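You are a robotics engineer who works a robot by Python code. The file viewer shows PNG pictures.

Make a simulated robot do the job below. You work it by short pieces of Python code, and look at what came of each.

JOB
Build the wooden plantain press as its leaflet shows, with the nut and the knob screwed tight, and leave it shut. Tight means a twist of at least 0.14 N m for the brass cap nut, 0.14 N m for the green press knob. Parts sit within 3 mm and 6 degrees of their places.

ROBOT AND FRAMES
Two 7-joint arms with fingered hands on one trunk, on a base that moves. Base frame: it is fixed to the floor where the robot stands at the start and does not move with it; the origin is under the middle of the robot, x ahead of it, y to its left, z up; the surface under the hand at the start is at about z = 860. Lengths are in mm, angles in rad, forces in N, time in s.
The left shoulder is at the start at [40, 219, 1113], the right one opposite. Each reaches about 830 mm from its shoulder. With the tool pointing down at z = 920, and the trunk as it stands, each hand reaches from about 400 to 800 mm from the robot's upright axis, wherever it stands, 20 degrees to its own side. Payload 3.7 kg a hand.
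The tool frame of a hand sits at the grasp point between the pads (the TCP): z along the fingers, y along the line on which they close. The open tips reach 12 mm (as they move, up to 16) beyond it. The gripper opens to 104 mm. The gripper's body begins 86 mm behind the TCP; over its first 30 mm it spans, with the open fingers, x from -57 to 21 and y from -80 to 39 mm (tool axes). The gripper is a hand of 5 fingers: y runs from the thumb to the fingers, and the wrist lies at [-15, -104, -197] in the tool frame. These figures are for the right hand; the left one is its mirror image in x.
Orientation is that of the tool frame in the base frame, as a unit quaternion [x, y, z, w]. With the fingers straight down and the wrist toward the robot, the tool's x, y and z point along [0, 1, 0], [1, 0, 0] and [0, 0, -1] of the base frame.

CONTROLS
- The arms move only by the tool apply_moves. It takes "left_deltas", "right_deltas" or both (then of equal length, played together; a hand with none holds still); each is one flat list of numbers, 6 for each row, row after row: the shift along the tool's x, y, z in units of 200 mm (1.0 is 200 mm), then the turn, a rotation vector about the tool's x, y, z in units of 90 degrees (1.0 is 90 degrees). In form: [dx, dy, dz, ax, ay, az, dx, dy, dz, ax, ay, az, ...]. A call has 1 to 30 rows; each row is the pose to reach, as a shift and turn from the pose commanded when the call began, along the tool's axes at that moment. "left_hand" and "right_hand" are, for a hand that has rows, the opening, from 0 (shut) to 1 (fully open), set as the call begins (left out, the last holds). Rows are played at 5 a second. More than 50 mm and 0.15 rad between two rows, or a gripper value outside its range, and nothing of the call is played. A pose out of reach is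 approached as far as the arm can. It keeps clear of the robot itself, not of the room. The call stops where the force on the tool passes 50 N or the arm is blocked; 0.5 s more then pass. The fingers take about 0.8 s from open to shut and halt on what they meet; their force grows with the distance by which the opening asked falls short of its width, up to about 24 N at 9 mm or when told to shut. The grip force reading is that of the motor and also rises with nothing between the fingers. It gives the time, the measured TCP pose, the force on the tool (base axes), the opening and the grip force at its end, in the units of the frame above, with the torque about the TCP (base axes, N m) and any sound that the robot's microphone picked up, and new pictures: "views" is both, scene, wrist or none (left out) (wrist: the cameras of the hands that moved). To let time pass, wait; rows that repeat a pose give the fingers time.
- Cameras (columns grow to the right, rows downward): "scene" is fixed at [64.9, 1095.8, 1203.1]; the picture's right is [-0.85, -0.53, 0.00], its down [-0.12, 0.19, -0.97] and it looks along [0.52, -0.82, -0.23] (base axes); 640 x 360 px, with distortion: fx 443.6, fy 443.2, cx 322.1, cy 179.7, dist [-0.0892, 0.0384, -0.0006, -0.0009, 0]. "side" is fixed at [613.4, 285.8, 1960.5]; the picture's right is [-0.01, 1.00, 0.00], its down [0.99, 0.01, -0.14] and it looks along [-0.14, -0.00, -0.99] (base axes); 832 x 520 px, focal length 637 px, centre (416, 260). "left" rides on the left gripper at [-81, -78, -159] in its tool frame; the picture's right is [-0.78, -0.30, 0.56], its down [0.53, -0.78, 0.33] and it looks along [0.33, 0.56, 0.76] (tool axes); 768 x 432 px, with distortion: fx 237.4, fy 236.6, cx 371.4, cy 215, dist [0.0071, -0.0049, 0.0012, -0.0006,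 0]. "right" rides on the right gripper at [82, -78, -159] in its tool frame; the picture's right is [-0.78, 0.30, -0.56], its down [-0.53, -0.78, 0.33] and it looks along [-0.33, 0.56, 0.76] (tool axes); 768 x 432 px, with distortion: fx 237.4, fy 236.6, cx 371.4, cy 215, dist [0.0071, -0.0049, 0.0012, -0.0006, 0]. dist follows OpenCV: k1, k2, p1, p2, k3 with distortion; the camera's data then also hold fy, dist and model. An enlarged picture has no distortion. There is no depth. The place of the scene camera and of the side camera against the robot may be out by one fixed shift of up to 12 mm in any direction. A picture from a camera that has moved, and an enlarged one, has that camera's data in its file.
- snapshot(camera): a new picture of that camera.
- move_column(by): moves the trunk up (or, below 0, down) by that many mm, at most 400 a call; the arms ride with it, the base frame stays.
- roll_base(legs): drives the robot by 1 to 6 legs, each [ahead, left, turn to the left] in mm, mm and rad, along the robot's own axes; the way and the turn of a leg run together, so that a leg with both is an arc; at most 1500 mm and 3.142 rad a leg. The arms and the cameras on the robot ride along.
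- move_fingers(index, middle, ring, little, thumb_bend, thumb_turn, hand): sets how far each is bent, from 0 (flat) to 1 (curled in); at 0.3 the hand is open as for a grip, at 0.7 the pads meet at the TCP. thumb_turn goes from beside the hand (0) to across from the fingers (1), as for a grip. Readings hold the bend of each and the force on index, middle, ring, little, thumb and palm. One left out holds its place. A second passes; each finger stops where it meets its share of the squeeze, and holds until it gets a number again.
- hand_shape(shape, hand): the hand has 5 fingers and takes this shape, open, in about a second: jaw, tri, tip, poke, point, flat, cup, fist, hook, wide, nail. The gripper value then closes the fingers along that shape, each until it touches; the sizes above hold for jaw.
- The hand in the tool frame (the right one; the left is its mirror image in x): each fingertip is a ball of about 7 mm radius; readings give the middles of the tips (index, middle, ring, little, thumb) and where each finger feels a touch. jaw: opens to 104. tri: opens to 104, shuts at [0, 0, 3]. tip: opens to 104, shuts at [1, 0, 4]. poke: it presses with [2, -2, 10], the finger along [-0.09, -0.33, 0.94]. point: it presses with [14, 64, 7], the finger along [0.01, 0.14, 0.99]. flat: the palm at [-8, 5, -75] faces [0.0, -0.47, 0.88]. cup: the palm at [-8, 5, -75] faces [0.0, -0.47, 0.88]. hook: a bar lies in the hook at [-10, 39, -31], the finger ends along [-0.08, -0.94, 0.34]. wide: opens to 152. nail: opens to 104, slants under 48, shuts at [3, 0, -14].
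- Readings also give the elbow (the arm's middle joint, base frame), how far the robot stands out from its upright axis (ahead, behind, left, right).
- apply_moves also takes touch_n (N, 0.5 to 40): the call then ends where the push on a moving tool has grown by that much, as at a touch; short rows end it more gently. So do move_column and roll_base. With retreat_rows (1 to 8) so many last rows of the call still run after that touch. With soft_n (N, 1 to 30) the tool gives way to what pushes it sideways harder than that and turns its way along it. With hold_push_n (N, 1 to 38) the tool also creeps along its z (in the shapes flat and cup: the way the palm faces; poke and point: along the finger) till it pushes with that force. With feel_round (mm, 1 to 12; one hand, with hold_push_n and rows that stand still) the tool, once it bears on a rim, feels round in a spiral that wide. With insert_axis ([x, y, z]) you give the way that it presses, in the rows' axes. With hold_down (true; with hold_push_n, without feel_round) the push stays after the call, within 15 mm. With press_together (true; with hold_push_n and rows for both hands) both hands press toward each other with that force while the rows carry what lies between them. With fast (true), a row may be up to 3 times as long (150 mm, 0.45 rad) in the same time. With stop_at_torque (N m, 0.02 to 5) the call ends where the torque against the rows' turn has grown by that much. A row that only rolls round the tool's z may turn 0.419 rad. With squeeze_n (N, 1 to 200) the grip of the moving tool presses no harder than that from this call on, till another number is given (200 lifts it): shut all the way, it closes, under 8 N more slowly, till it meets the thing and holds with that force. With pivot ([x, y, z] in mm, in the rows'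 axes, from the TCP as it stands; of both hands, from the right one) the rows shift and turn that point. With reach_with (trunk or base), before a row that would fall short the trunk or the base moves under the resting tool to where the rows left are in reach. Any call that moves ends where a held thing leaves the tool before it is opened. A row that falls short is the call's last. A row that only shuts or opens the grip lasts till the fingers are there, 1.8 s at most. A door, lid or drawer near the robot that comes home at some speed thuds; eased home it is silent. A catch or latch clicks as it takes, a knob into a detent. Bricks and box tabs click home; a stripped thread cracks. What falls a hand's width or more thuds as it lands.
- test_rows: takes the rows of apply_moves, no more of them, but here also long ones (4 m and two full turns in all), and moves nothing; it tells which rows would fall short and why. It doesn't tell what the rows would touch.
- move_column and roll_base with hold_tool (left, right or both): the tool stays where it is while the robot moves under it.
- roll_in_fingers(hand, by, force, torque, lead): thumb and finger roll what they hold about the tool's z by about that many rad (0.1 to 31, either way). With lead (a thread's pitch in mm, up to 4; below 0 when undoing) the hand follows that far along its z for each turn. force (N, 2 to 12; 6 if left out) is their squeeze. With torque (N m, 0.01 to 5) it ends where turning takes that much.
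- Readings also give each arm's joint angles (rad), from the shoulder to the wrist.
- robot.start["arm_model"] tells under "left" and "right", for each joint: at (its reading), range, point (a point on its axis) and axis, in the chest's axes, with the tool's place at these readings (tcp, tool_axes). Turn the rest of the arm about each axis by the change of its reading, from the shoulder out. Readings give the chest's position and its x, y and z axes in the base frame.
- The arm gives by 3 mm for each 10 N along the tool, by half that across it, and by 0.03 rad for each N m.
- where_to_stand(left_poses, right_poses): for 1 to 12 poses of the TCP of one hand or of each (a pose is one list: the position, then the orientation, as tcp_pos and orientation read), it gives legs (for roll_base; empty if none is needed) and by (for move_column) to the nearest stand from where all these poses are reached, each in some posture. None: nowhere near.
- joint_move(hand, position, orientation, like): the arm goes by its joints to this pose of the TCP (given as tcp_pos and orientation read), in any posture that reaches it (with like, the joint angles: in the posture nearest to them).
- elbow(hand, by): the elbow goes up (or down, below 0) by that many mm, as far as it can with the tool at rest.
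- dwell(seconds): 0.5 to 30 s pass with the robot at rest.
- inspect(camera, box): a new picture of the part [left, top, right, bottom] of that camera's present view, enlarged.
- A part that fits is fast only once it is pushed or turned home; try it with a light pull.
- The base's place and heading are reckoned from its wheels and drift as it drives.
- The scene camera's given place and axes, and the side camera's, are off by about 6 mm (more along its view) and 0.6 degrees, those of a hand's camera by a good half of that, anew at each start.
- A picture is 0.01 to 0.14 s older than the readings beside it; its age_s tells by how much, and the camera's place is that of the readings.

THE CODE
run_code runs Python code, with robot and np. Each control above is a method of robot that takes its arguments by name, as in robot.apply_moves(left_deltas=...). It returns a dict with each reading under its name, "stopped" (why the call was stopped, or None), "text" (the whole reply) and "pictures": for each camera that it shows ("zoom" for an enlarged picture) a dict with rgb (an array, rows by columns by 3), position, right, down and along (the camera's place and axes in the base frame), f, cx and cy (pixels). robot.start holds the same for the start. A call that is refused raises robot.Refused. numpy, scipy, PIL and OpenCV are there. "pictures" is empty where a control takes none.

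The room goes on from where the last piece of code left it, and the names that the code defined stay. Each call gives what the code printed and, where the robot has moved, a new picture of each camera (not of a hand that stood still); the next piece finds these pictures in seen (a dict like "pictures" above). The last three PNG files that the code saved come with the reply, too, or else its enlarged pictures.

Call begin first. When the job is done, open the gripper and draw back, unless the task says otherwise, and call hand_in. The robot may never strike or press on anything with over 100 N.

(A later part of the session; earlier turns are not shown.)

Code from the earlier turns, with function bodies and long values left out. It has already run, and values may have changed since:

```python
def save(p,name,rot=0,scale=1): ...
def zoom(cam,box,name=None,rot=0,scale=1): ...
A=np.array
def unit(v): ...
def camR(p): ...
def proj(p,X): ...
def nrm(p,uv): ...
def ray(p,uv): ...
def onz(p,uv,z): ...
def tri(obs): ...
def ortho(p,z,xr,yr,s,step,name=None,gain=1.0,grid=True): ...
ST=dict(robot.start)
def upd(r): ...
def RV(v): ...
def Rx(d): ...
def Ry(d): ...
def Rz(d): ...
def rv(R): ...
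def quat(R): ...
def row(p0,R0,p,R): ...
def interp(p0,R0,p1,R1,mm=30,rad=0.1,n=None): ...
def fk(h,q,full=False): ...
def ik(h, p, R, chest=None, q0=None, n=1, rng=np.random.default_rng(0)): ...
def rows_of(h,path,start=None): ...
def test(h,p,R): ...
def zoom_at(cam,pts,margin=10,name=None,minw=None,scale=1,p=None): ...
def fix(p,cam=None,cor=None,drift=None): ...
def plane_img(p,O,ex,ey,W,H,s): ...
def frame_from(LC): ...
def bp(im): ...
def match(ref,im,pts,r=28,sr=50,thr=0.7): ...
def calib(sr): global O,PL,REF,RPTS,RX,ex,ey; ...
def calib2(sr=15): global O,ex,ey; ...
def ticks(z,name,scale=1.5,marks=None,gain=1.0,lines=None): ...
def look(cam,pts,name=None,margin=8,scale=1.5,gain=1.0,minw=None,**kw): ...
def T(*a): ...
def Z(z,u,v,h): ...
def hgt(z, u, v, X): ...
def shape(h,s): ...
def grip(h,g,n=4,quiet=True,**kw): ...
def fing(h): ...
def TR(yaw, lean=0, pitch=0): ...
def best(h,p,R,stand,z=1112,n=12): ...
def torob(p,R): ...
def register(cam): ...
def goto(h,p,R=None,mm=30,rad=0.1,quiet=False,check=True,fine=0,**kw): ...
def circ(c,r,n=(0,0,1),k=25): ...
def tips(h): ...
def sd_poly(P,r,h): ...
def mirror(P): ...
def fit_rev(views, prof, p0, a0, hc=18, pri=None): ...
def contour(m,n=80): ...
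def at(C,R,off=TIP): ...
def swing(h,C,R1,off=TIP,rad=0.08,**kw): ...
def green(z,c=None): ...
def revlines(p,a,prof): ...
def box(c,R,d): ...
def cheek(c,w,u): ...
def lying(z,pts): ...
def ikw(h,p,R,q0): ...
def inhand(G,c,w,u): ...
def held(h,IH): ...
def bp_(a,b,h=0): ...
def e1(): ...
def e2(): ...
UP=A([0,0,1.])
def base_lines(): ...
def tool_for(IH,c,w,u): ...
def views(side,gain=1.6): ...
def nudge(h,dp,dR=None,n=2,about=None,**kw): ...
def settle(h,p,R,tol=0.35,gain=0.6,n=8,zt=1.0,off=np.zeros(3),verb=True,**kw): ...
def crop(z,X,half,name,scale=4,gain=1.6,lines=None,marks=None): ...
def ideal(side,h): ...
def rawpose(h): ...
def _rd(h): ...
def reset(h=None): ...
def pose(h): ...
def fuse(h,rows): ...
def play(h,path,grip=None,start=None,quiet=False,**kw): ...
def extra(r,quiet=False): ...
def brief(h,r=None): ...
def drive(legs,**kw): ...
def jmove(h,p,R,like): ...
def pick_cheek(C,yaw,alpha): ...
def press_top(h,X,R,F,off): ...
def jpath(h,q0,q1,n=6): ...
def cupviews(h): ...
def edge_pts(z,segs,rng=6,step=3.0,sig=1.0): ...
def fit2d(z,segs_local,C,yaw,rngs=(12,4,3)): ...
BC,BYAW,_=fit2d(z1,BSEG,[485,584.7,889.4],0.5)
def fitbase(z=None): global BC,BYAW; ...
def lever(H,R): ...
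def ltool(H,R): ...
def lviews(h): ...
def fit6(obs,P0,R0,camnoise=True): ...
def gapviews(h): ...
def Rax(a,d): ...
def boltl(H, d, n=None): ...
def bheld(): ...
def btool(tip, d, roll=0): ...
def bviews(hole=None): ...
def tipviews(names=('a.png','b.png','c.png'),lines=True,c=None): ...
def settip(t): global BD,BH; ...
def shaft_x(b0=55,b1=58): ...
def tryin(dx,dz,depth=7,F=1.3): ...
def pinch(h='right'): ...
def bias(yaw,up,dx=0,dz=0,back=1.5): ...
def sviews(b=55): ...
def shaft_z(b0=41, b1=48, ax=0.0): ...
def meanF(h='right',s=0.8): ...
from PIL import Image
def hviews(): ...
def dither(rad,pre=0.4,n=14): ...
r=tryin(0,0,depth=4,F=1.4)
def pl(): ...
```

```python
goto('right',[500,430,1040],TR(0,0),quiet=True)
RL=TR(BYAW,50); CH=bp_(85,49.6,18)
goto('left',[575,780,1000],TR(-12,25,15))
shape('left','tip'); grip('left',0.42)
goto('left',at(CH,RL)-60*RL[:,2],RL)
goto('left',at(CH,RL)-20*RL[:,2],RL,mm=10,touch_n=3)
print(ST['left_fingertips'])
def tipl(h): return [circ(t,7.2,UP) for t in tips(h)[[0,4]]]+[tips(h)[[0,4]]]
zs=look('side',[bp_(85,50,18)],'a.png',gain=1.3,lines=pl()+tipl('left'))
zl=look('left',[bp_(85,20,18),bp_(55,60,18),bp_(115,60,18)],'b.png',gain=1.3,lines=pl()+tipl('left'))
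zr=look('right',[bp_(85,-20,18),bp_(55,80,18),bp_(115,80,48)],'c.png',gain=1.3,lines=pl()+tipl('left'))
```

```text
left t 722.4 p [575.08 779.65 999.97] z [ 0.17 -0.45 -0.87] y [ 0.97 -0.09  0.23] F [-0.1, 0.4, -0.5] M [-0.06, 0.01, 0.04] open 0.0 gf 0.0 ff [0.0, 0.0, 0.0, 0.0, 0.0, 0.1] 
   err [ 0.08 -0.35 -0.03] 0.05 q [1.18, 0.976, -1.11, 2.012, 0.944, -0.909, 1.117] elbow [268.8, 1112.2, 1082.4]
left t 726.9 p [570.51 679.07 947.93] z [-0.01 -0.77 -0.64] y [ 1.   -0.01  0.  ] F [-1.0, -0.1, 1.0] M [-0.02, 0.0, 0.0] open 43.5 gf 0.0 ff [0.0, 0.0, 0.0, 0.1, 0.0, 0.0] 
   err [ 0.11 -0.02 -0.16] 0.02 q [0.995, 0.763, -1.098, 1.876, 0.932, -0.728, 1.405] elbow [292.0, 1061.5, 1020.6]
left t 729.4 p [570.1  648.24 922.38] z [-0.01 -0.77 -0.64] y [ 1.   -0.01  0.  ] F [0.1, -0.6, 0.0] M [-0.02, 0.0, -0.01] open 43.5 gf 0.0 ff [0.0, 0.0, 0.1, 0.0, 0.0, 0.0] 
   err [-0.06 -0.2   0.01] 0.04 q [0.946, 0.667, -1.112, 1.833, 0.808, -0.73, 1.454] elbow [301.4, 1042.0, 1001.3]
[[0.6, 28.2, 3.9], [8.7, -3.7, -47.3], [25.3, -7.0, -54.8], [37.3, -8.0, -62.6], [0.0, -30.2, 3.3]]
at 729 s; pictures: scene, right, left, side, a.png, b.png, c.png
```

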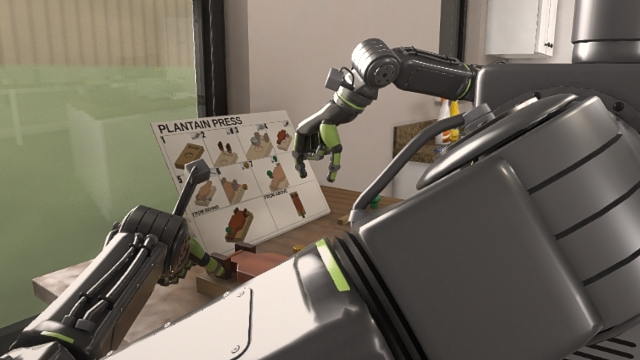

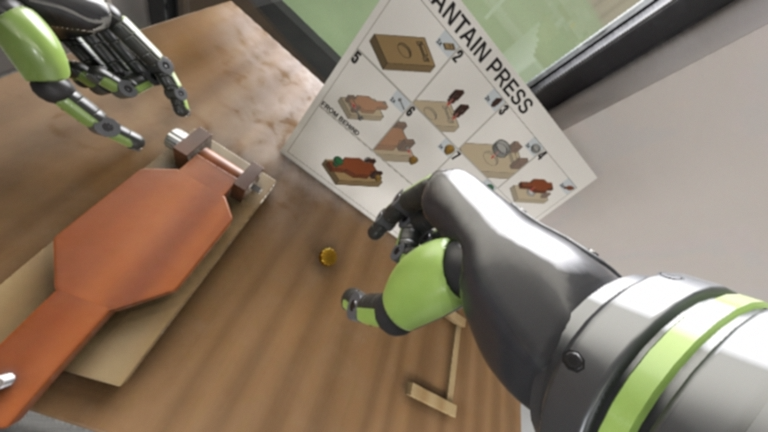

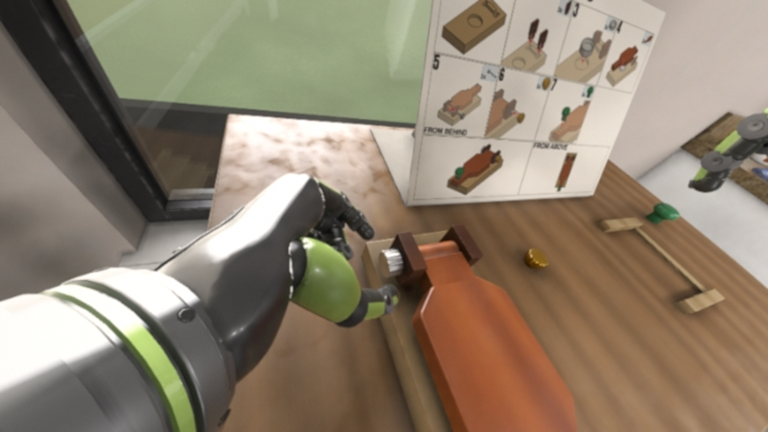

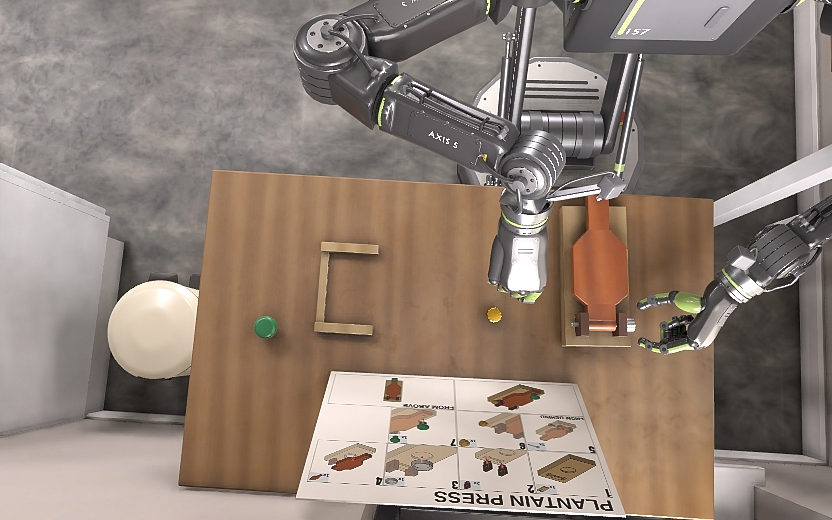

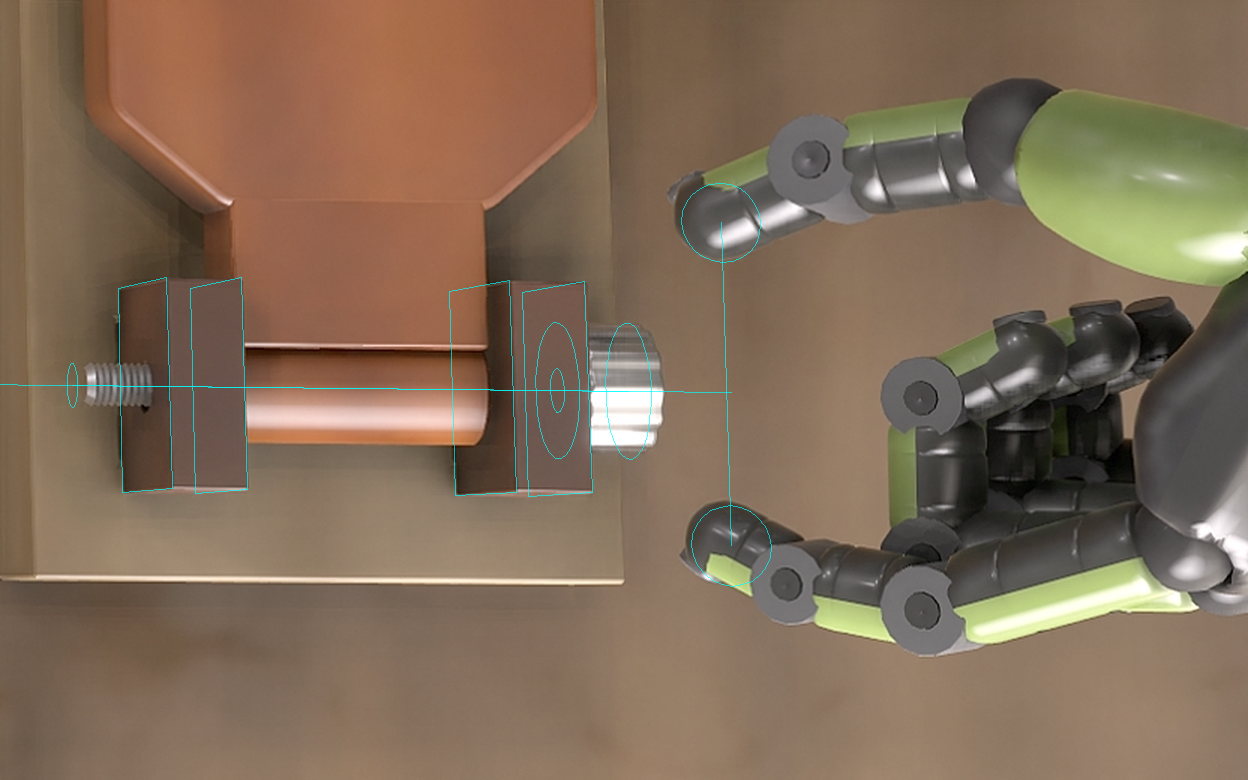

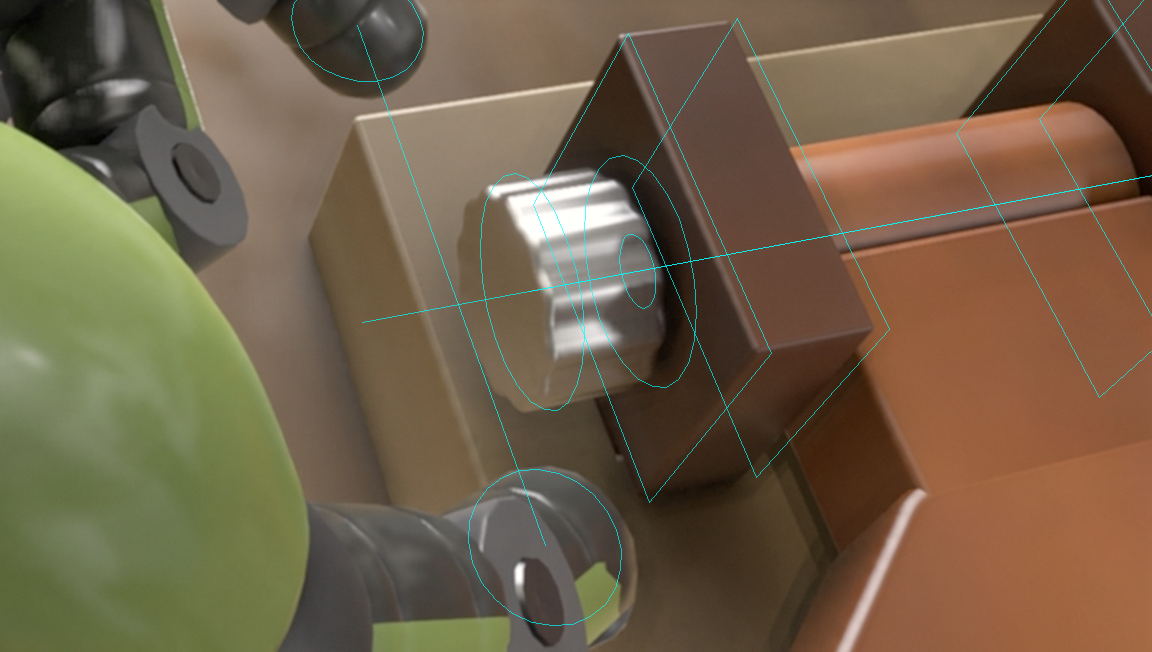

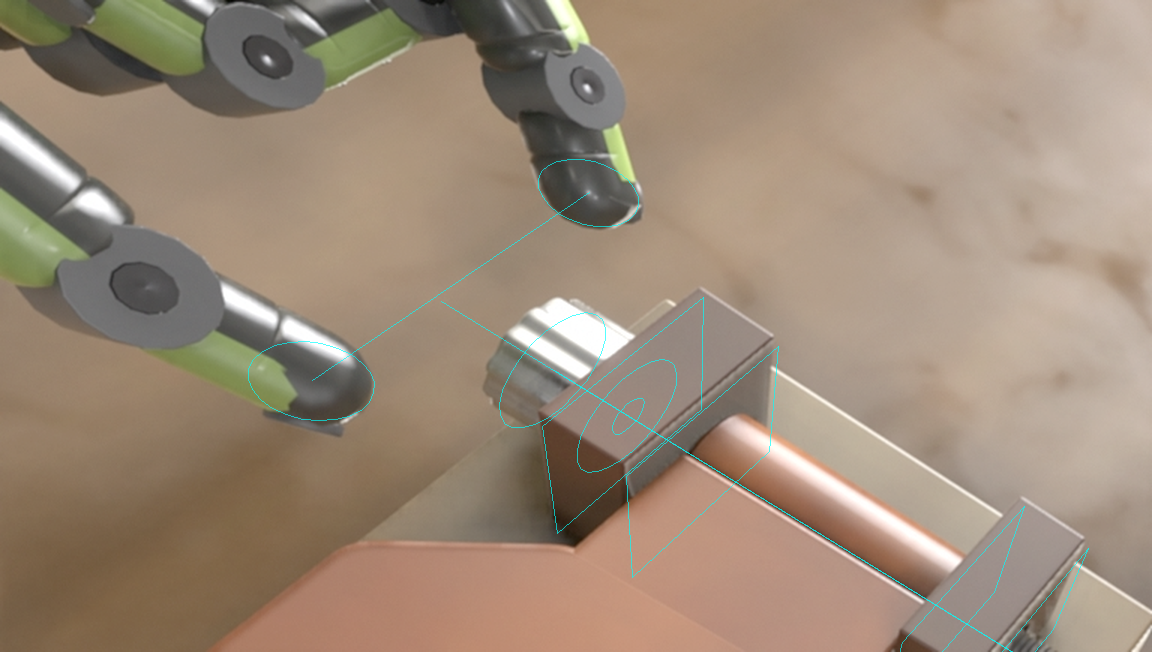

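```python
CH=bp_(85,50.4,18.3)
goto('left',at(CH,RL),RL,mm=5,touch_n=2)
grip('left',0.0,n=6,squeeze_n=7); brief('left'); print(ST['left_fingertips'],ST['left_touch'])
grip('left',0.0,n=4,squeeze_n=12); print(meanF('left'))
r=nudge('left',-4*e2(),n=10,touch_n=1.5); brief('left'); print(r['text'][:600])
zs=look('side',[bp_(85,20,18)],'a.png',gain=1.3,lines=pl()+tipl('left'))
zl=look('left',[bp_(85,20,18),bp_(55,60,18),bp_(115,60,18)],'b.png',gain=1.3)
```

```text
left t 730.7 p [569.85 633.86 909.9 ] z [-0.01 -0.77 -0.64] y [ 1.   -0.01 -0.  ] F [-0.7, -0.3, -0.7] M [-0.04, 0.0, 0.02] open 43.5 gf 0.1 ff [0.0, 0.0, 0.1, 0.1, 0.1, 0.0] 
   err [-0.21 -0.06  0.08] 0.05 q [0.922, 0.625, -1.117, 1.808, 0.757, -0.724, 1.47] elbow [302.7, 1031.2, 993.6]
left t 733.3 p [569.85 633.86 909.9 ] z [-0.01 -0.77 -0.64] y [ 1.   -0.01 -0.  ] F [2.2, 0.7, 0.6] M [0.02, 0.0, 0.01] open 16.7 gf 6.5 ff [7.1, 0.0, 0.0, 0.0, 6.3, 0.1] 
[[-0.3, 17.1, 4.3], [9.3, -3.0, -56.4], [25.1, -6.2, -64.5], [35.7, -7.1, -69.7], [0.1, -15.7, 3.1]] [[-1.2, 12.3, 3.7], None, None, None, [-0.8, -9.2, 2.9]]
(array([0.1, 0. , 0.6]), array([-0.02,  0.  ,  0.  ]))
left t 736.9 p [571.   631.94 909.1 ] z [-0.01 -0.77 -0.64] y [ 1.   -0.01 -0.  ] F [0.5, 1.2, 0.4] M [0.01, 0.01, 0.01] open 16.2 gf 12.3 ff [11.8, 0.0, 0.0, 0.0, 11.9, 0.1] STOP stopped in row 7 (left hand): the force on the tool changed by as much as was asked; the c
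   >> left_touch: [[0.2, 11.8, 4.4], -, -, -, [1.1, -11.2, 3.0]]
left t 736.9 p [571.   631.94 909.1 ] z [-0.01 -0.77 -0.64] y [ 1.   -0.01 -0.  ] F [0.5, 1.2, 0.4] M [0.01, 0.01, 0.01] open 16.2 gf 12.3 ff [11.8, 0.0, 0.0, 0.0, 11.9, 0.1] STOP stopped in row 7 (left hand): the force on the tool changed by as much as was asked; the c
time: 736.9
left_tcp_pos: [568.5, 620.8, 909.1]
left_orientation: [0.645, 0.637, -0.301, 0.296]
left_contact_force: [0.5, 1.2, 0.4]
left_moment: [0.01, 0.01, 0.01]
left_opening: 16.2
left_finger_force: 12.3
left_shape: tip
left_bend: [0.62, 1.0, 1.0, 1.0, 0.64, 1.0]
left_finger forces: [11.8, 0.0, 0.0, 0.0, 11.9, 0.1]
left_fingertips: [[0.0, 16.3, 4.1], [8.7, -2.1, -59.0], [24.9, -5.9, -64.2], [37.0, -5.9, -71.1], [1.0, -16.5, 4.2]]
left_touch: [[0.2, 11.8, 4.4], -, -, -, [1.1, -11.2, 3.0]]
left_joint angles: [0.923, 0.616, -1.115, 1.805, 0.752, -0.73, 1.473]
left_elbow: [305.4, 1026.7, 991.1]
at 737 s; pictures: scene, left, side, a.png, b.png
```

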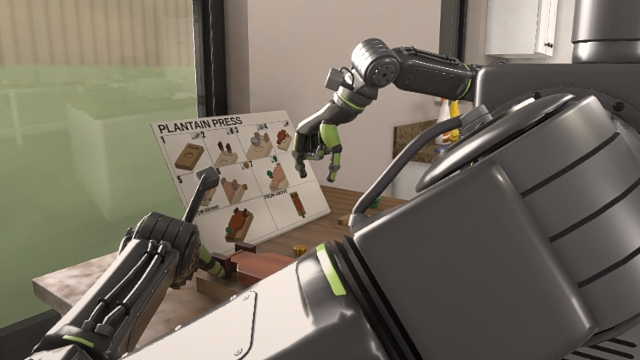

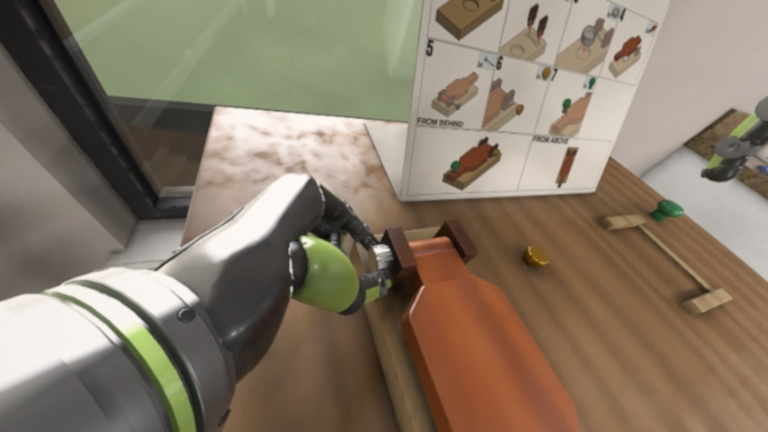

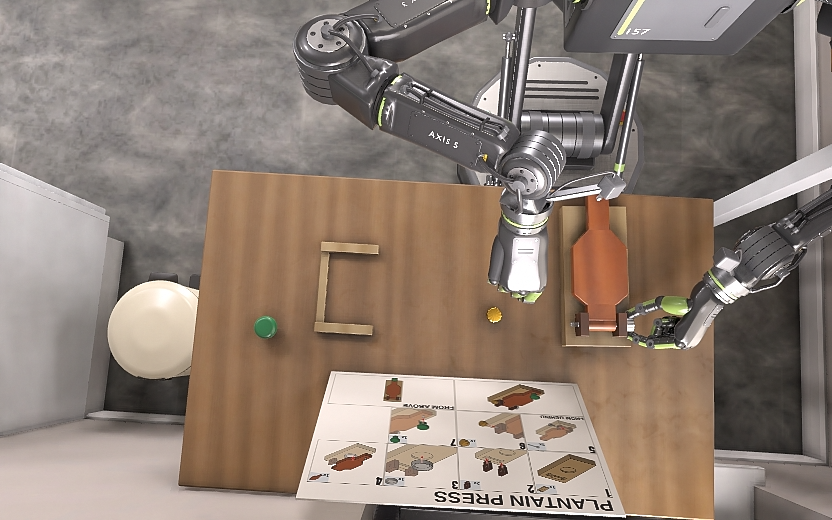

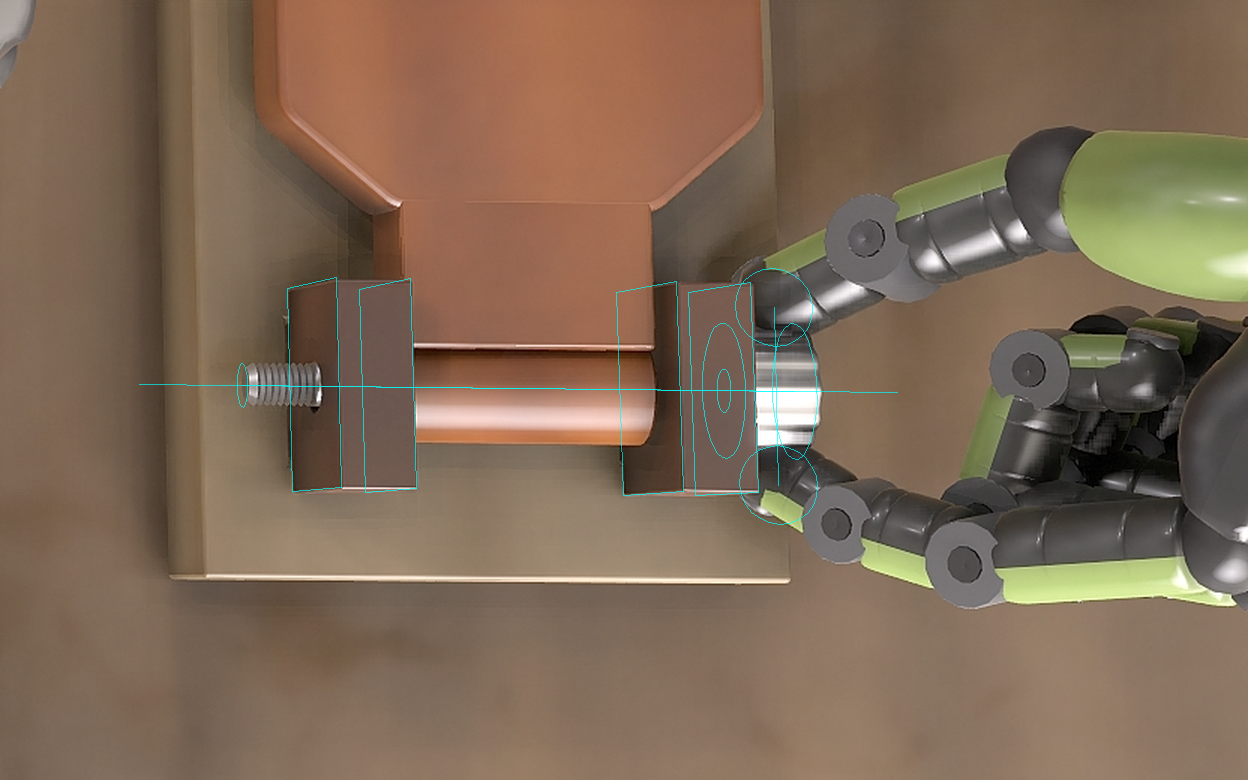

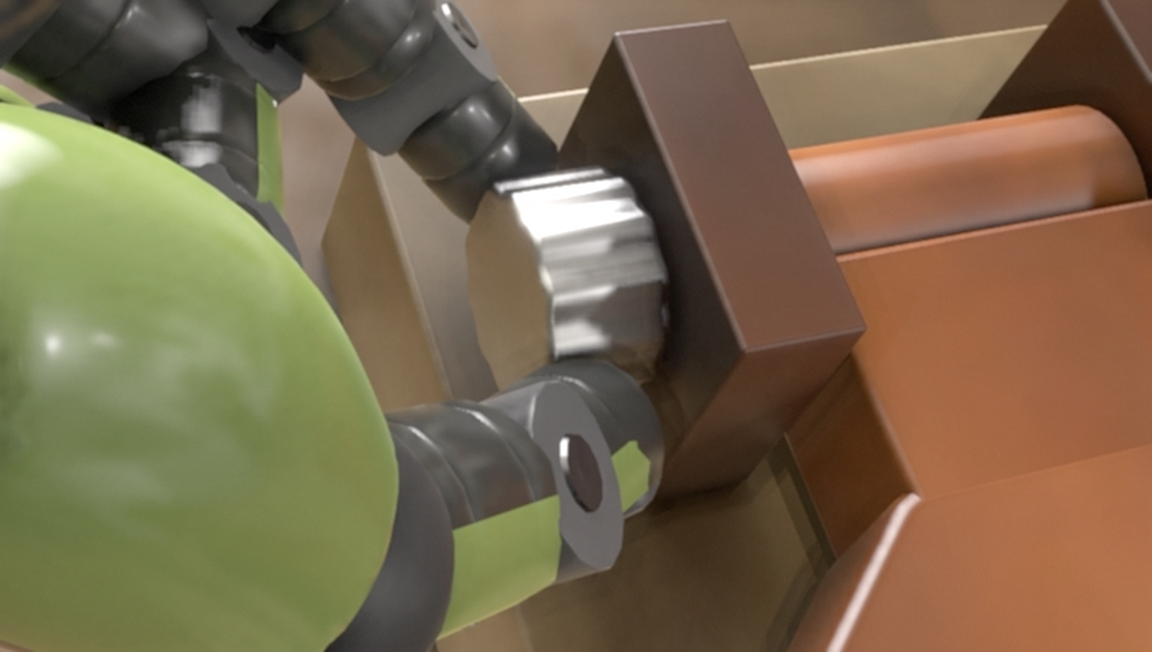

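```python
za=look('side',[bp_(85,0,18)])
for i in range(3):
    r=nudge('left',-0.4*e2(),n=2); print(meanF('left'),ST['left_touch'])
zb=look('side',[bp_(85,0,18)])
im=np.concatenate([za['rgb'][170:350,200:700],zb['rgb'][170:350,200:700]],0)
Image.fromarray(np.clip(im*1.3,0,255).astype(np.uint8)).resize((1250,900),Image.LANCZOS).save('a.png')
zl=look('left',[bp_(85,38,18)],'b.png',gain=1.7)
```

```text
(array([0.1, 1.5, 0.5]), array([0.02, 0.  , 0.03])) [[-0.5, 12.0, 4.1], None, None, None, [1.1, -11.4, 3.6]]
(array([ 0.2,  2.1, -0.1]), array([-0.01,  0.02, -0.01])) [[-0.1, 11.8, 4.2], None, None, None, [1.3, -10.9, 2.9]]
(array([-0.6,  2.8, -0.5]), array([ 0.01, -0.01,  0.  ])) [[-0.3, 12.1, 4.2], None, None, None, [-0.3, -10.8, 3.2]]
at 741 s; pictures: scene, side, a.png, b.png
```

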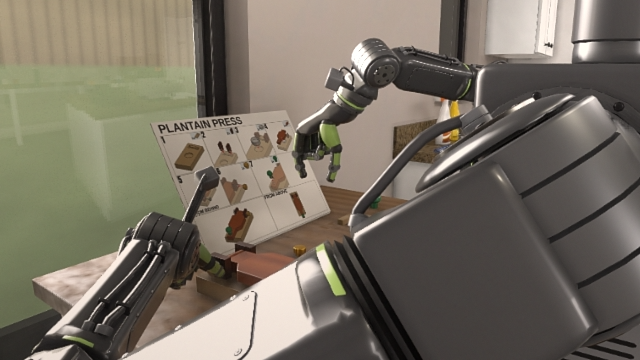

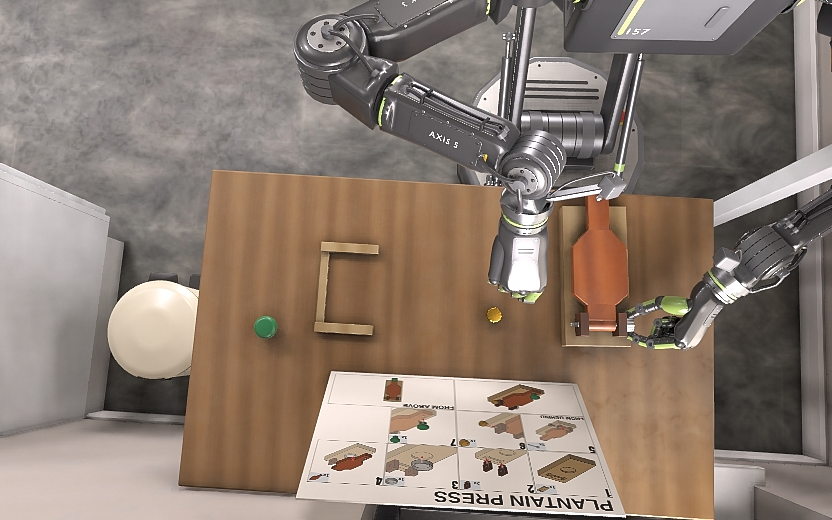

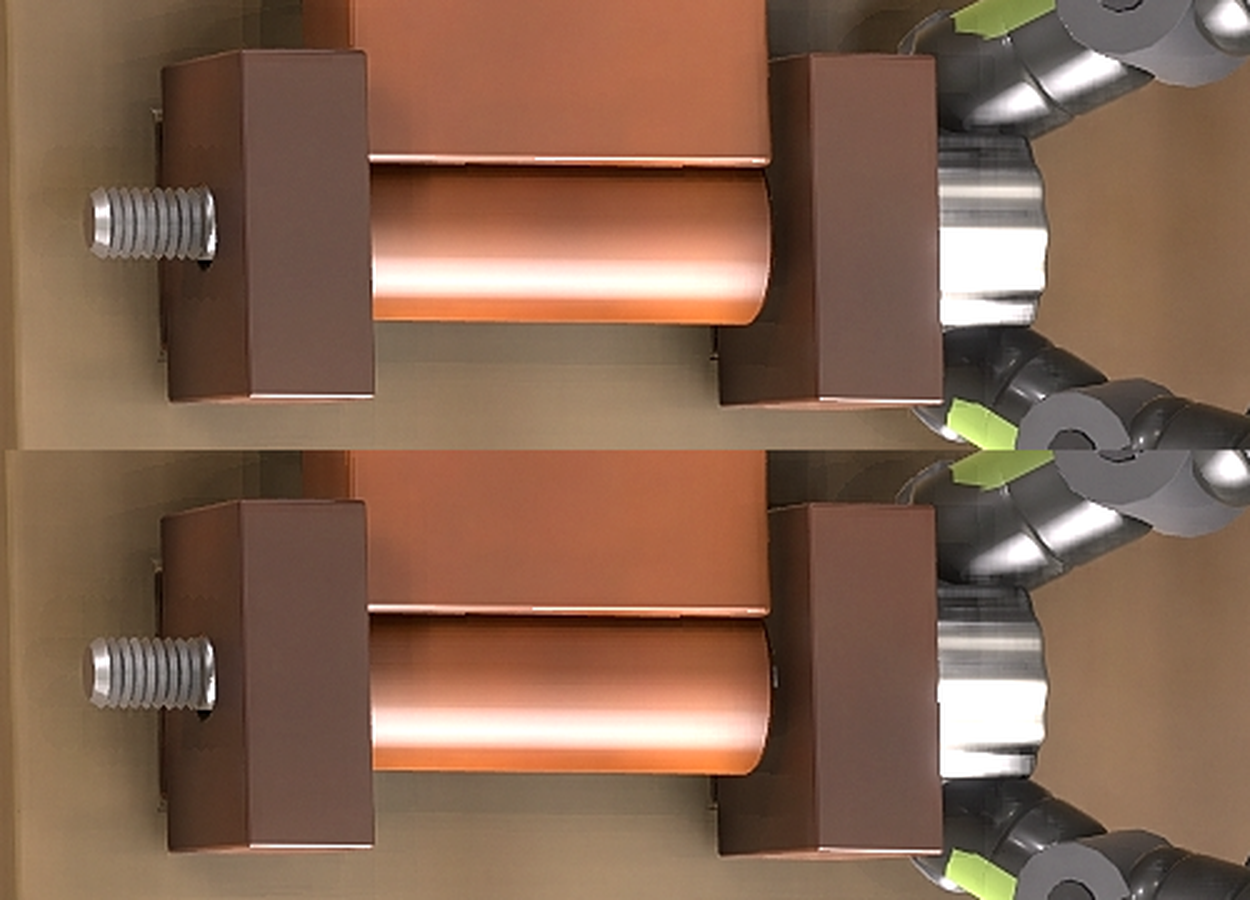

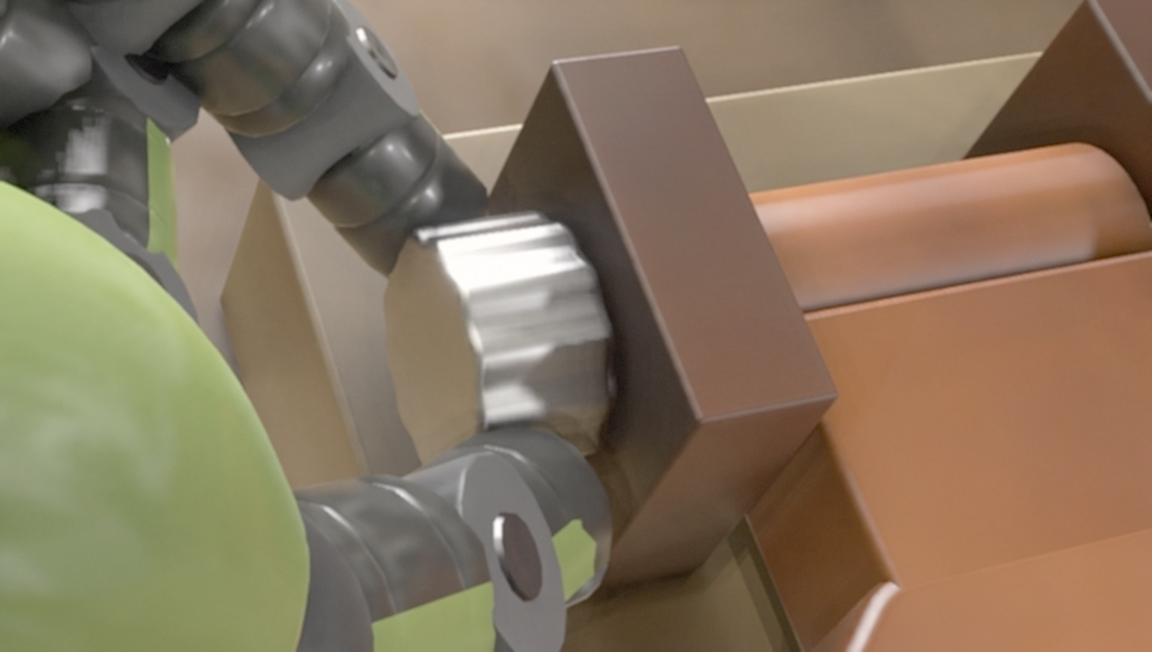

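```python
nudge('left',0.7*e2(),n=2); print(meanF('left'))
fitbase()
za=look('side',[bp_(85,0,18)])
cL=pinch('left'); print((cL-BC)@e1(),(cL-BC)@e2(),(cL-BC)[2])
r=nudge('left',[0,0,0],Rax(e2(),12),about=bp_(85,48,18),n=6,stop_at_torque=0.12); print(meanF('left'),ST['left_touch'])
zb=look('side',[bp_(85,0,18)])
r=nudge('left',[0,0,0],Rax(e2(),-12),about=bp_(85,48,18),n=6,stop_at_torque=0.15); print(meanF('left'),ST['left_touch'])
im=np.concatenate([za['rgb'][170:350,200:700],zb['rgb'][170:350,200:700]],0)
Image.fromarray(np.clip(im*1.3,0,255).astype(np.uint8)).resize((1250,900),Image.LANCZOS).save('a.png')
```

```text
(array([-0.8,  2.2, -0.3]), array([-0.04,  0.02, -0.01]))
base [484.59 581.61 889.4 ] -0.34 0.46
86.10466444199331 48.37383421448018 17.516219261588162
(array([2.4, 1.9, 0.7]), array([ 0.01, -0.03,  0.  ])) [[0.6, 11.9, 4.6], None, None, None, [0.3, -10.9, 3.3]]
(array([ 0.1, -0.4,  0.5]), array([-0.02, -0.01, -0.02])) [[0.1, 12.3, 3.8], None, None, None, [0.5, -10.9, 3.4]]
at 747 s; pictures: scene, side, a.png
```

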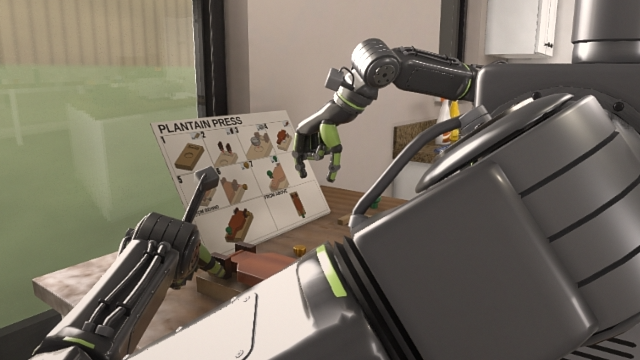

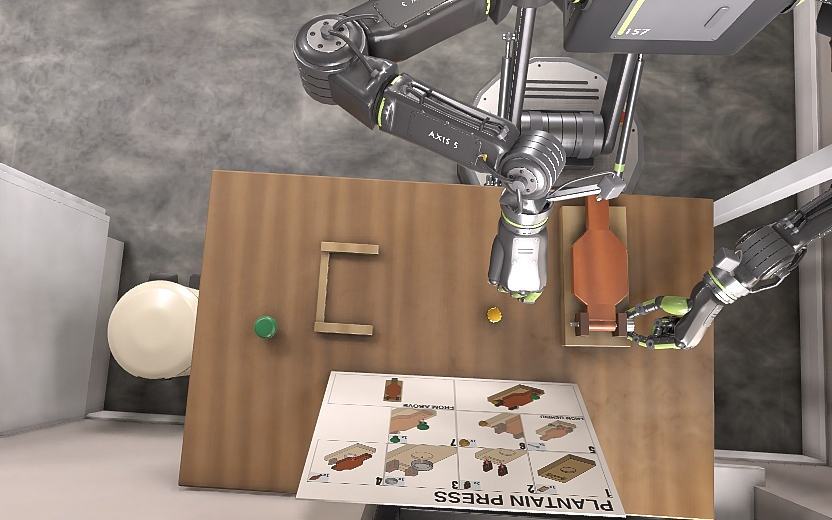

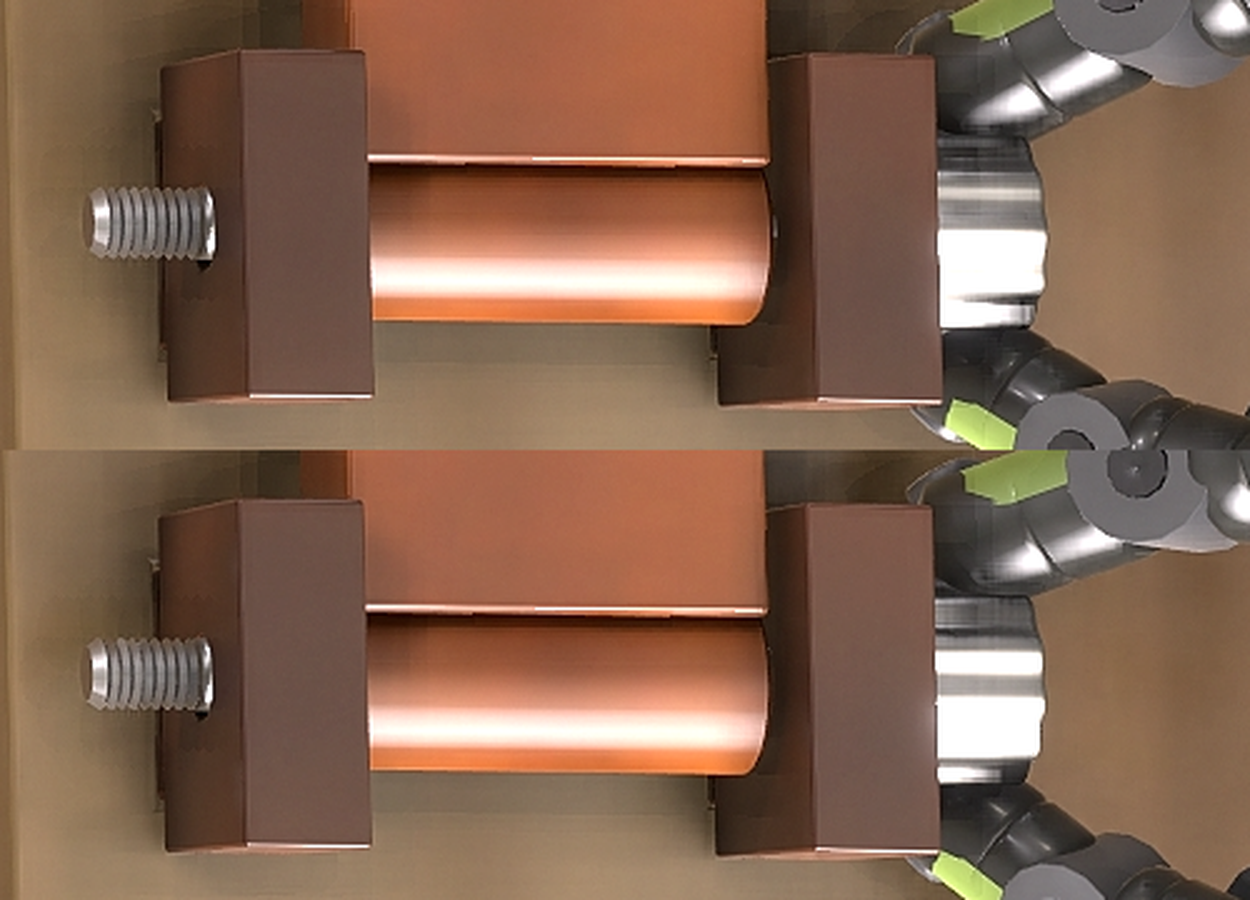

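```python
def nutl(M,d):
    # M: centre of the mouth face; d: direction from the cap toward the mouth
    M=A(M,float); d=unit(A(d,float))
    return [circ(M,9,d),circ(M,4,d),circ(M-6.3*d,13,d),circ(M-17.3*d,13,d),A([M+10*d,M-25*d])]
N0=A([552.2,408.1,859.8]); RN=TR(10,27); CN=N0+[0,0,12.3]
print(test('right',at(CN,RN),RN))
goto('right',at(CN,RN)+[0,0,90],RN)
goto('right',at(CN,RN)+[0,0,28],RN,mm=15,touch_n=3)
L=nutl(N0,-UP)+tipl('right')
zs=look('side',[N0],'a.png',lines=L)
zr=look('right',[N0,tips('right')[0],tips('right')[4]],'b.png',lines=L,gain=1.2)
zl=look('left',[N0],'c.png',lines=L,gain=1.2)
```

```text
every row is in reach
right fingertips at the last pose, as now bent (base frame): [[577.0, 402.0, 871.0], [541.0, 412.0, 921.0], [540.0, 401.0, 935.0], [540.0, 393.0, 946.0], [518.0, 392.0, 871.0]]
right t 748.8 p [551.69 409.52 964.83] z [ 0.08 -0.45 -0.89] y [ 0.98  0.17 -0.  ] F [0.3, -0.3, 0.3] M [0.0, 0.01, -0.02] open 43.2 gf 0.1 ff [0.0, 0.1, 0.0, 0.0, 0.1, 0.0] 
   err [-0.25 -0.05 -0.21] 0.1 q [1.705, 0.834, -1.731, 2.009, 0.845, -1.459, 0.894] elbow [290.0, 198.1, 1177.0]
right t 751.7 p [551.82 409.69 902.69] z [ 0.08 -0.45 -0.89] y [0.98 0.17 0.  ] F [0.5, -0.1, -0.7] M [0.0, 0.0, -0.01] open 43.2 gf 0.0 ff [0.1, 0.0, 0.0, 0.0, 0.0, 0.0] 
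   err [-0.12  0.11 -0.35] 0.17 q [1.597, 0.815, -1.819, 1.993, 0.689, -1.389, 0.998] elbow [296.8, 202.0, 1149.4]
at 752 s; pictures: scene, right, side, a.png, b.png, c.png
```

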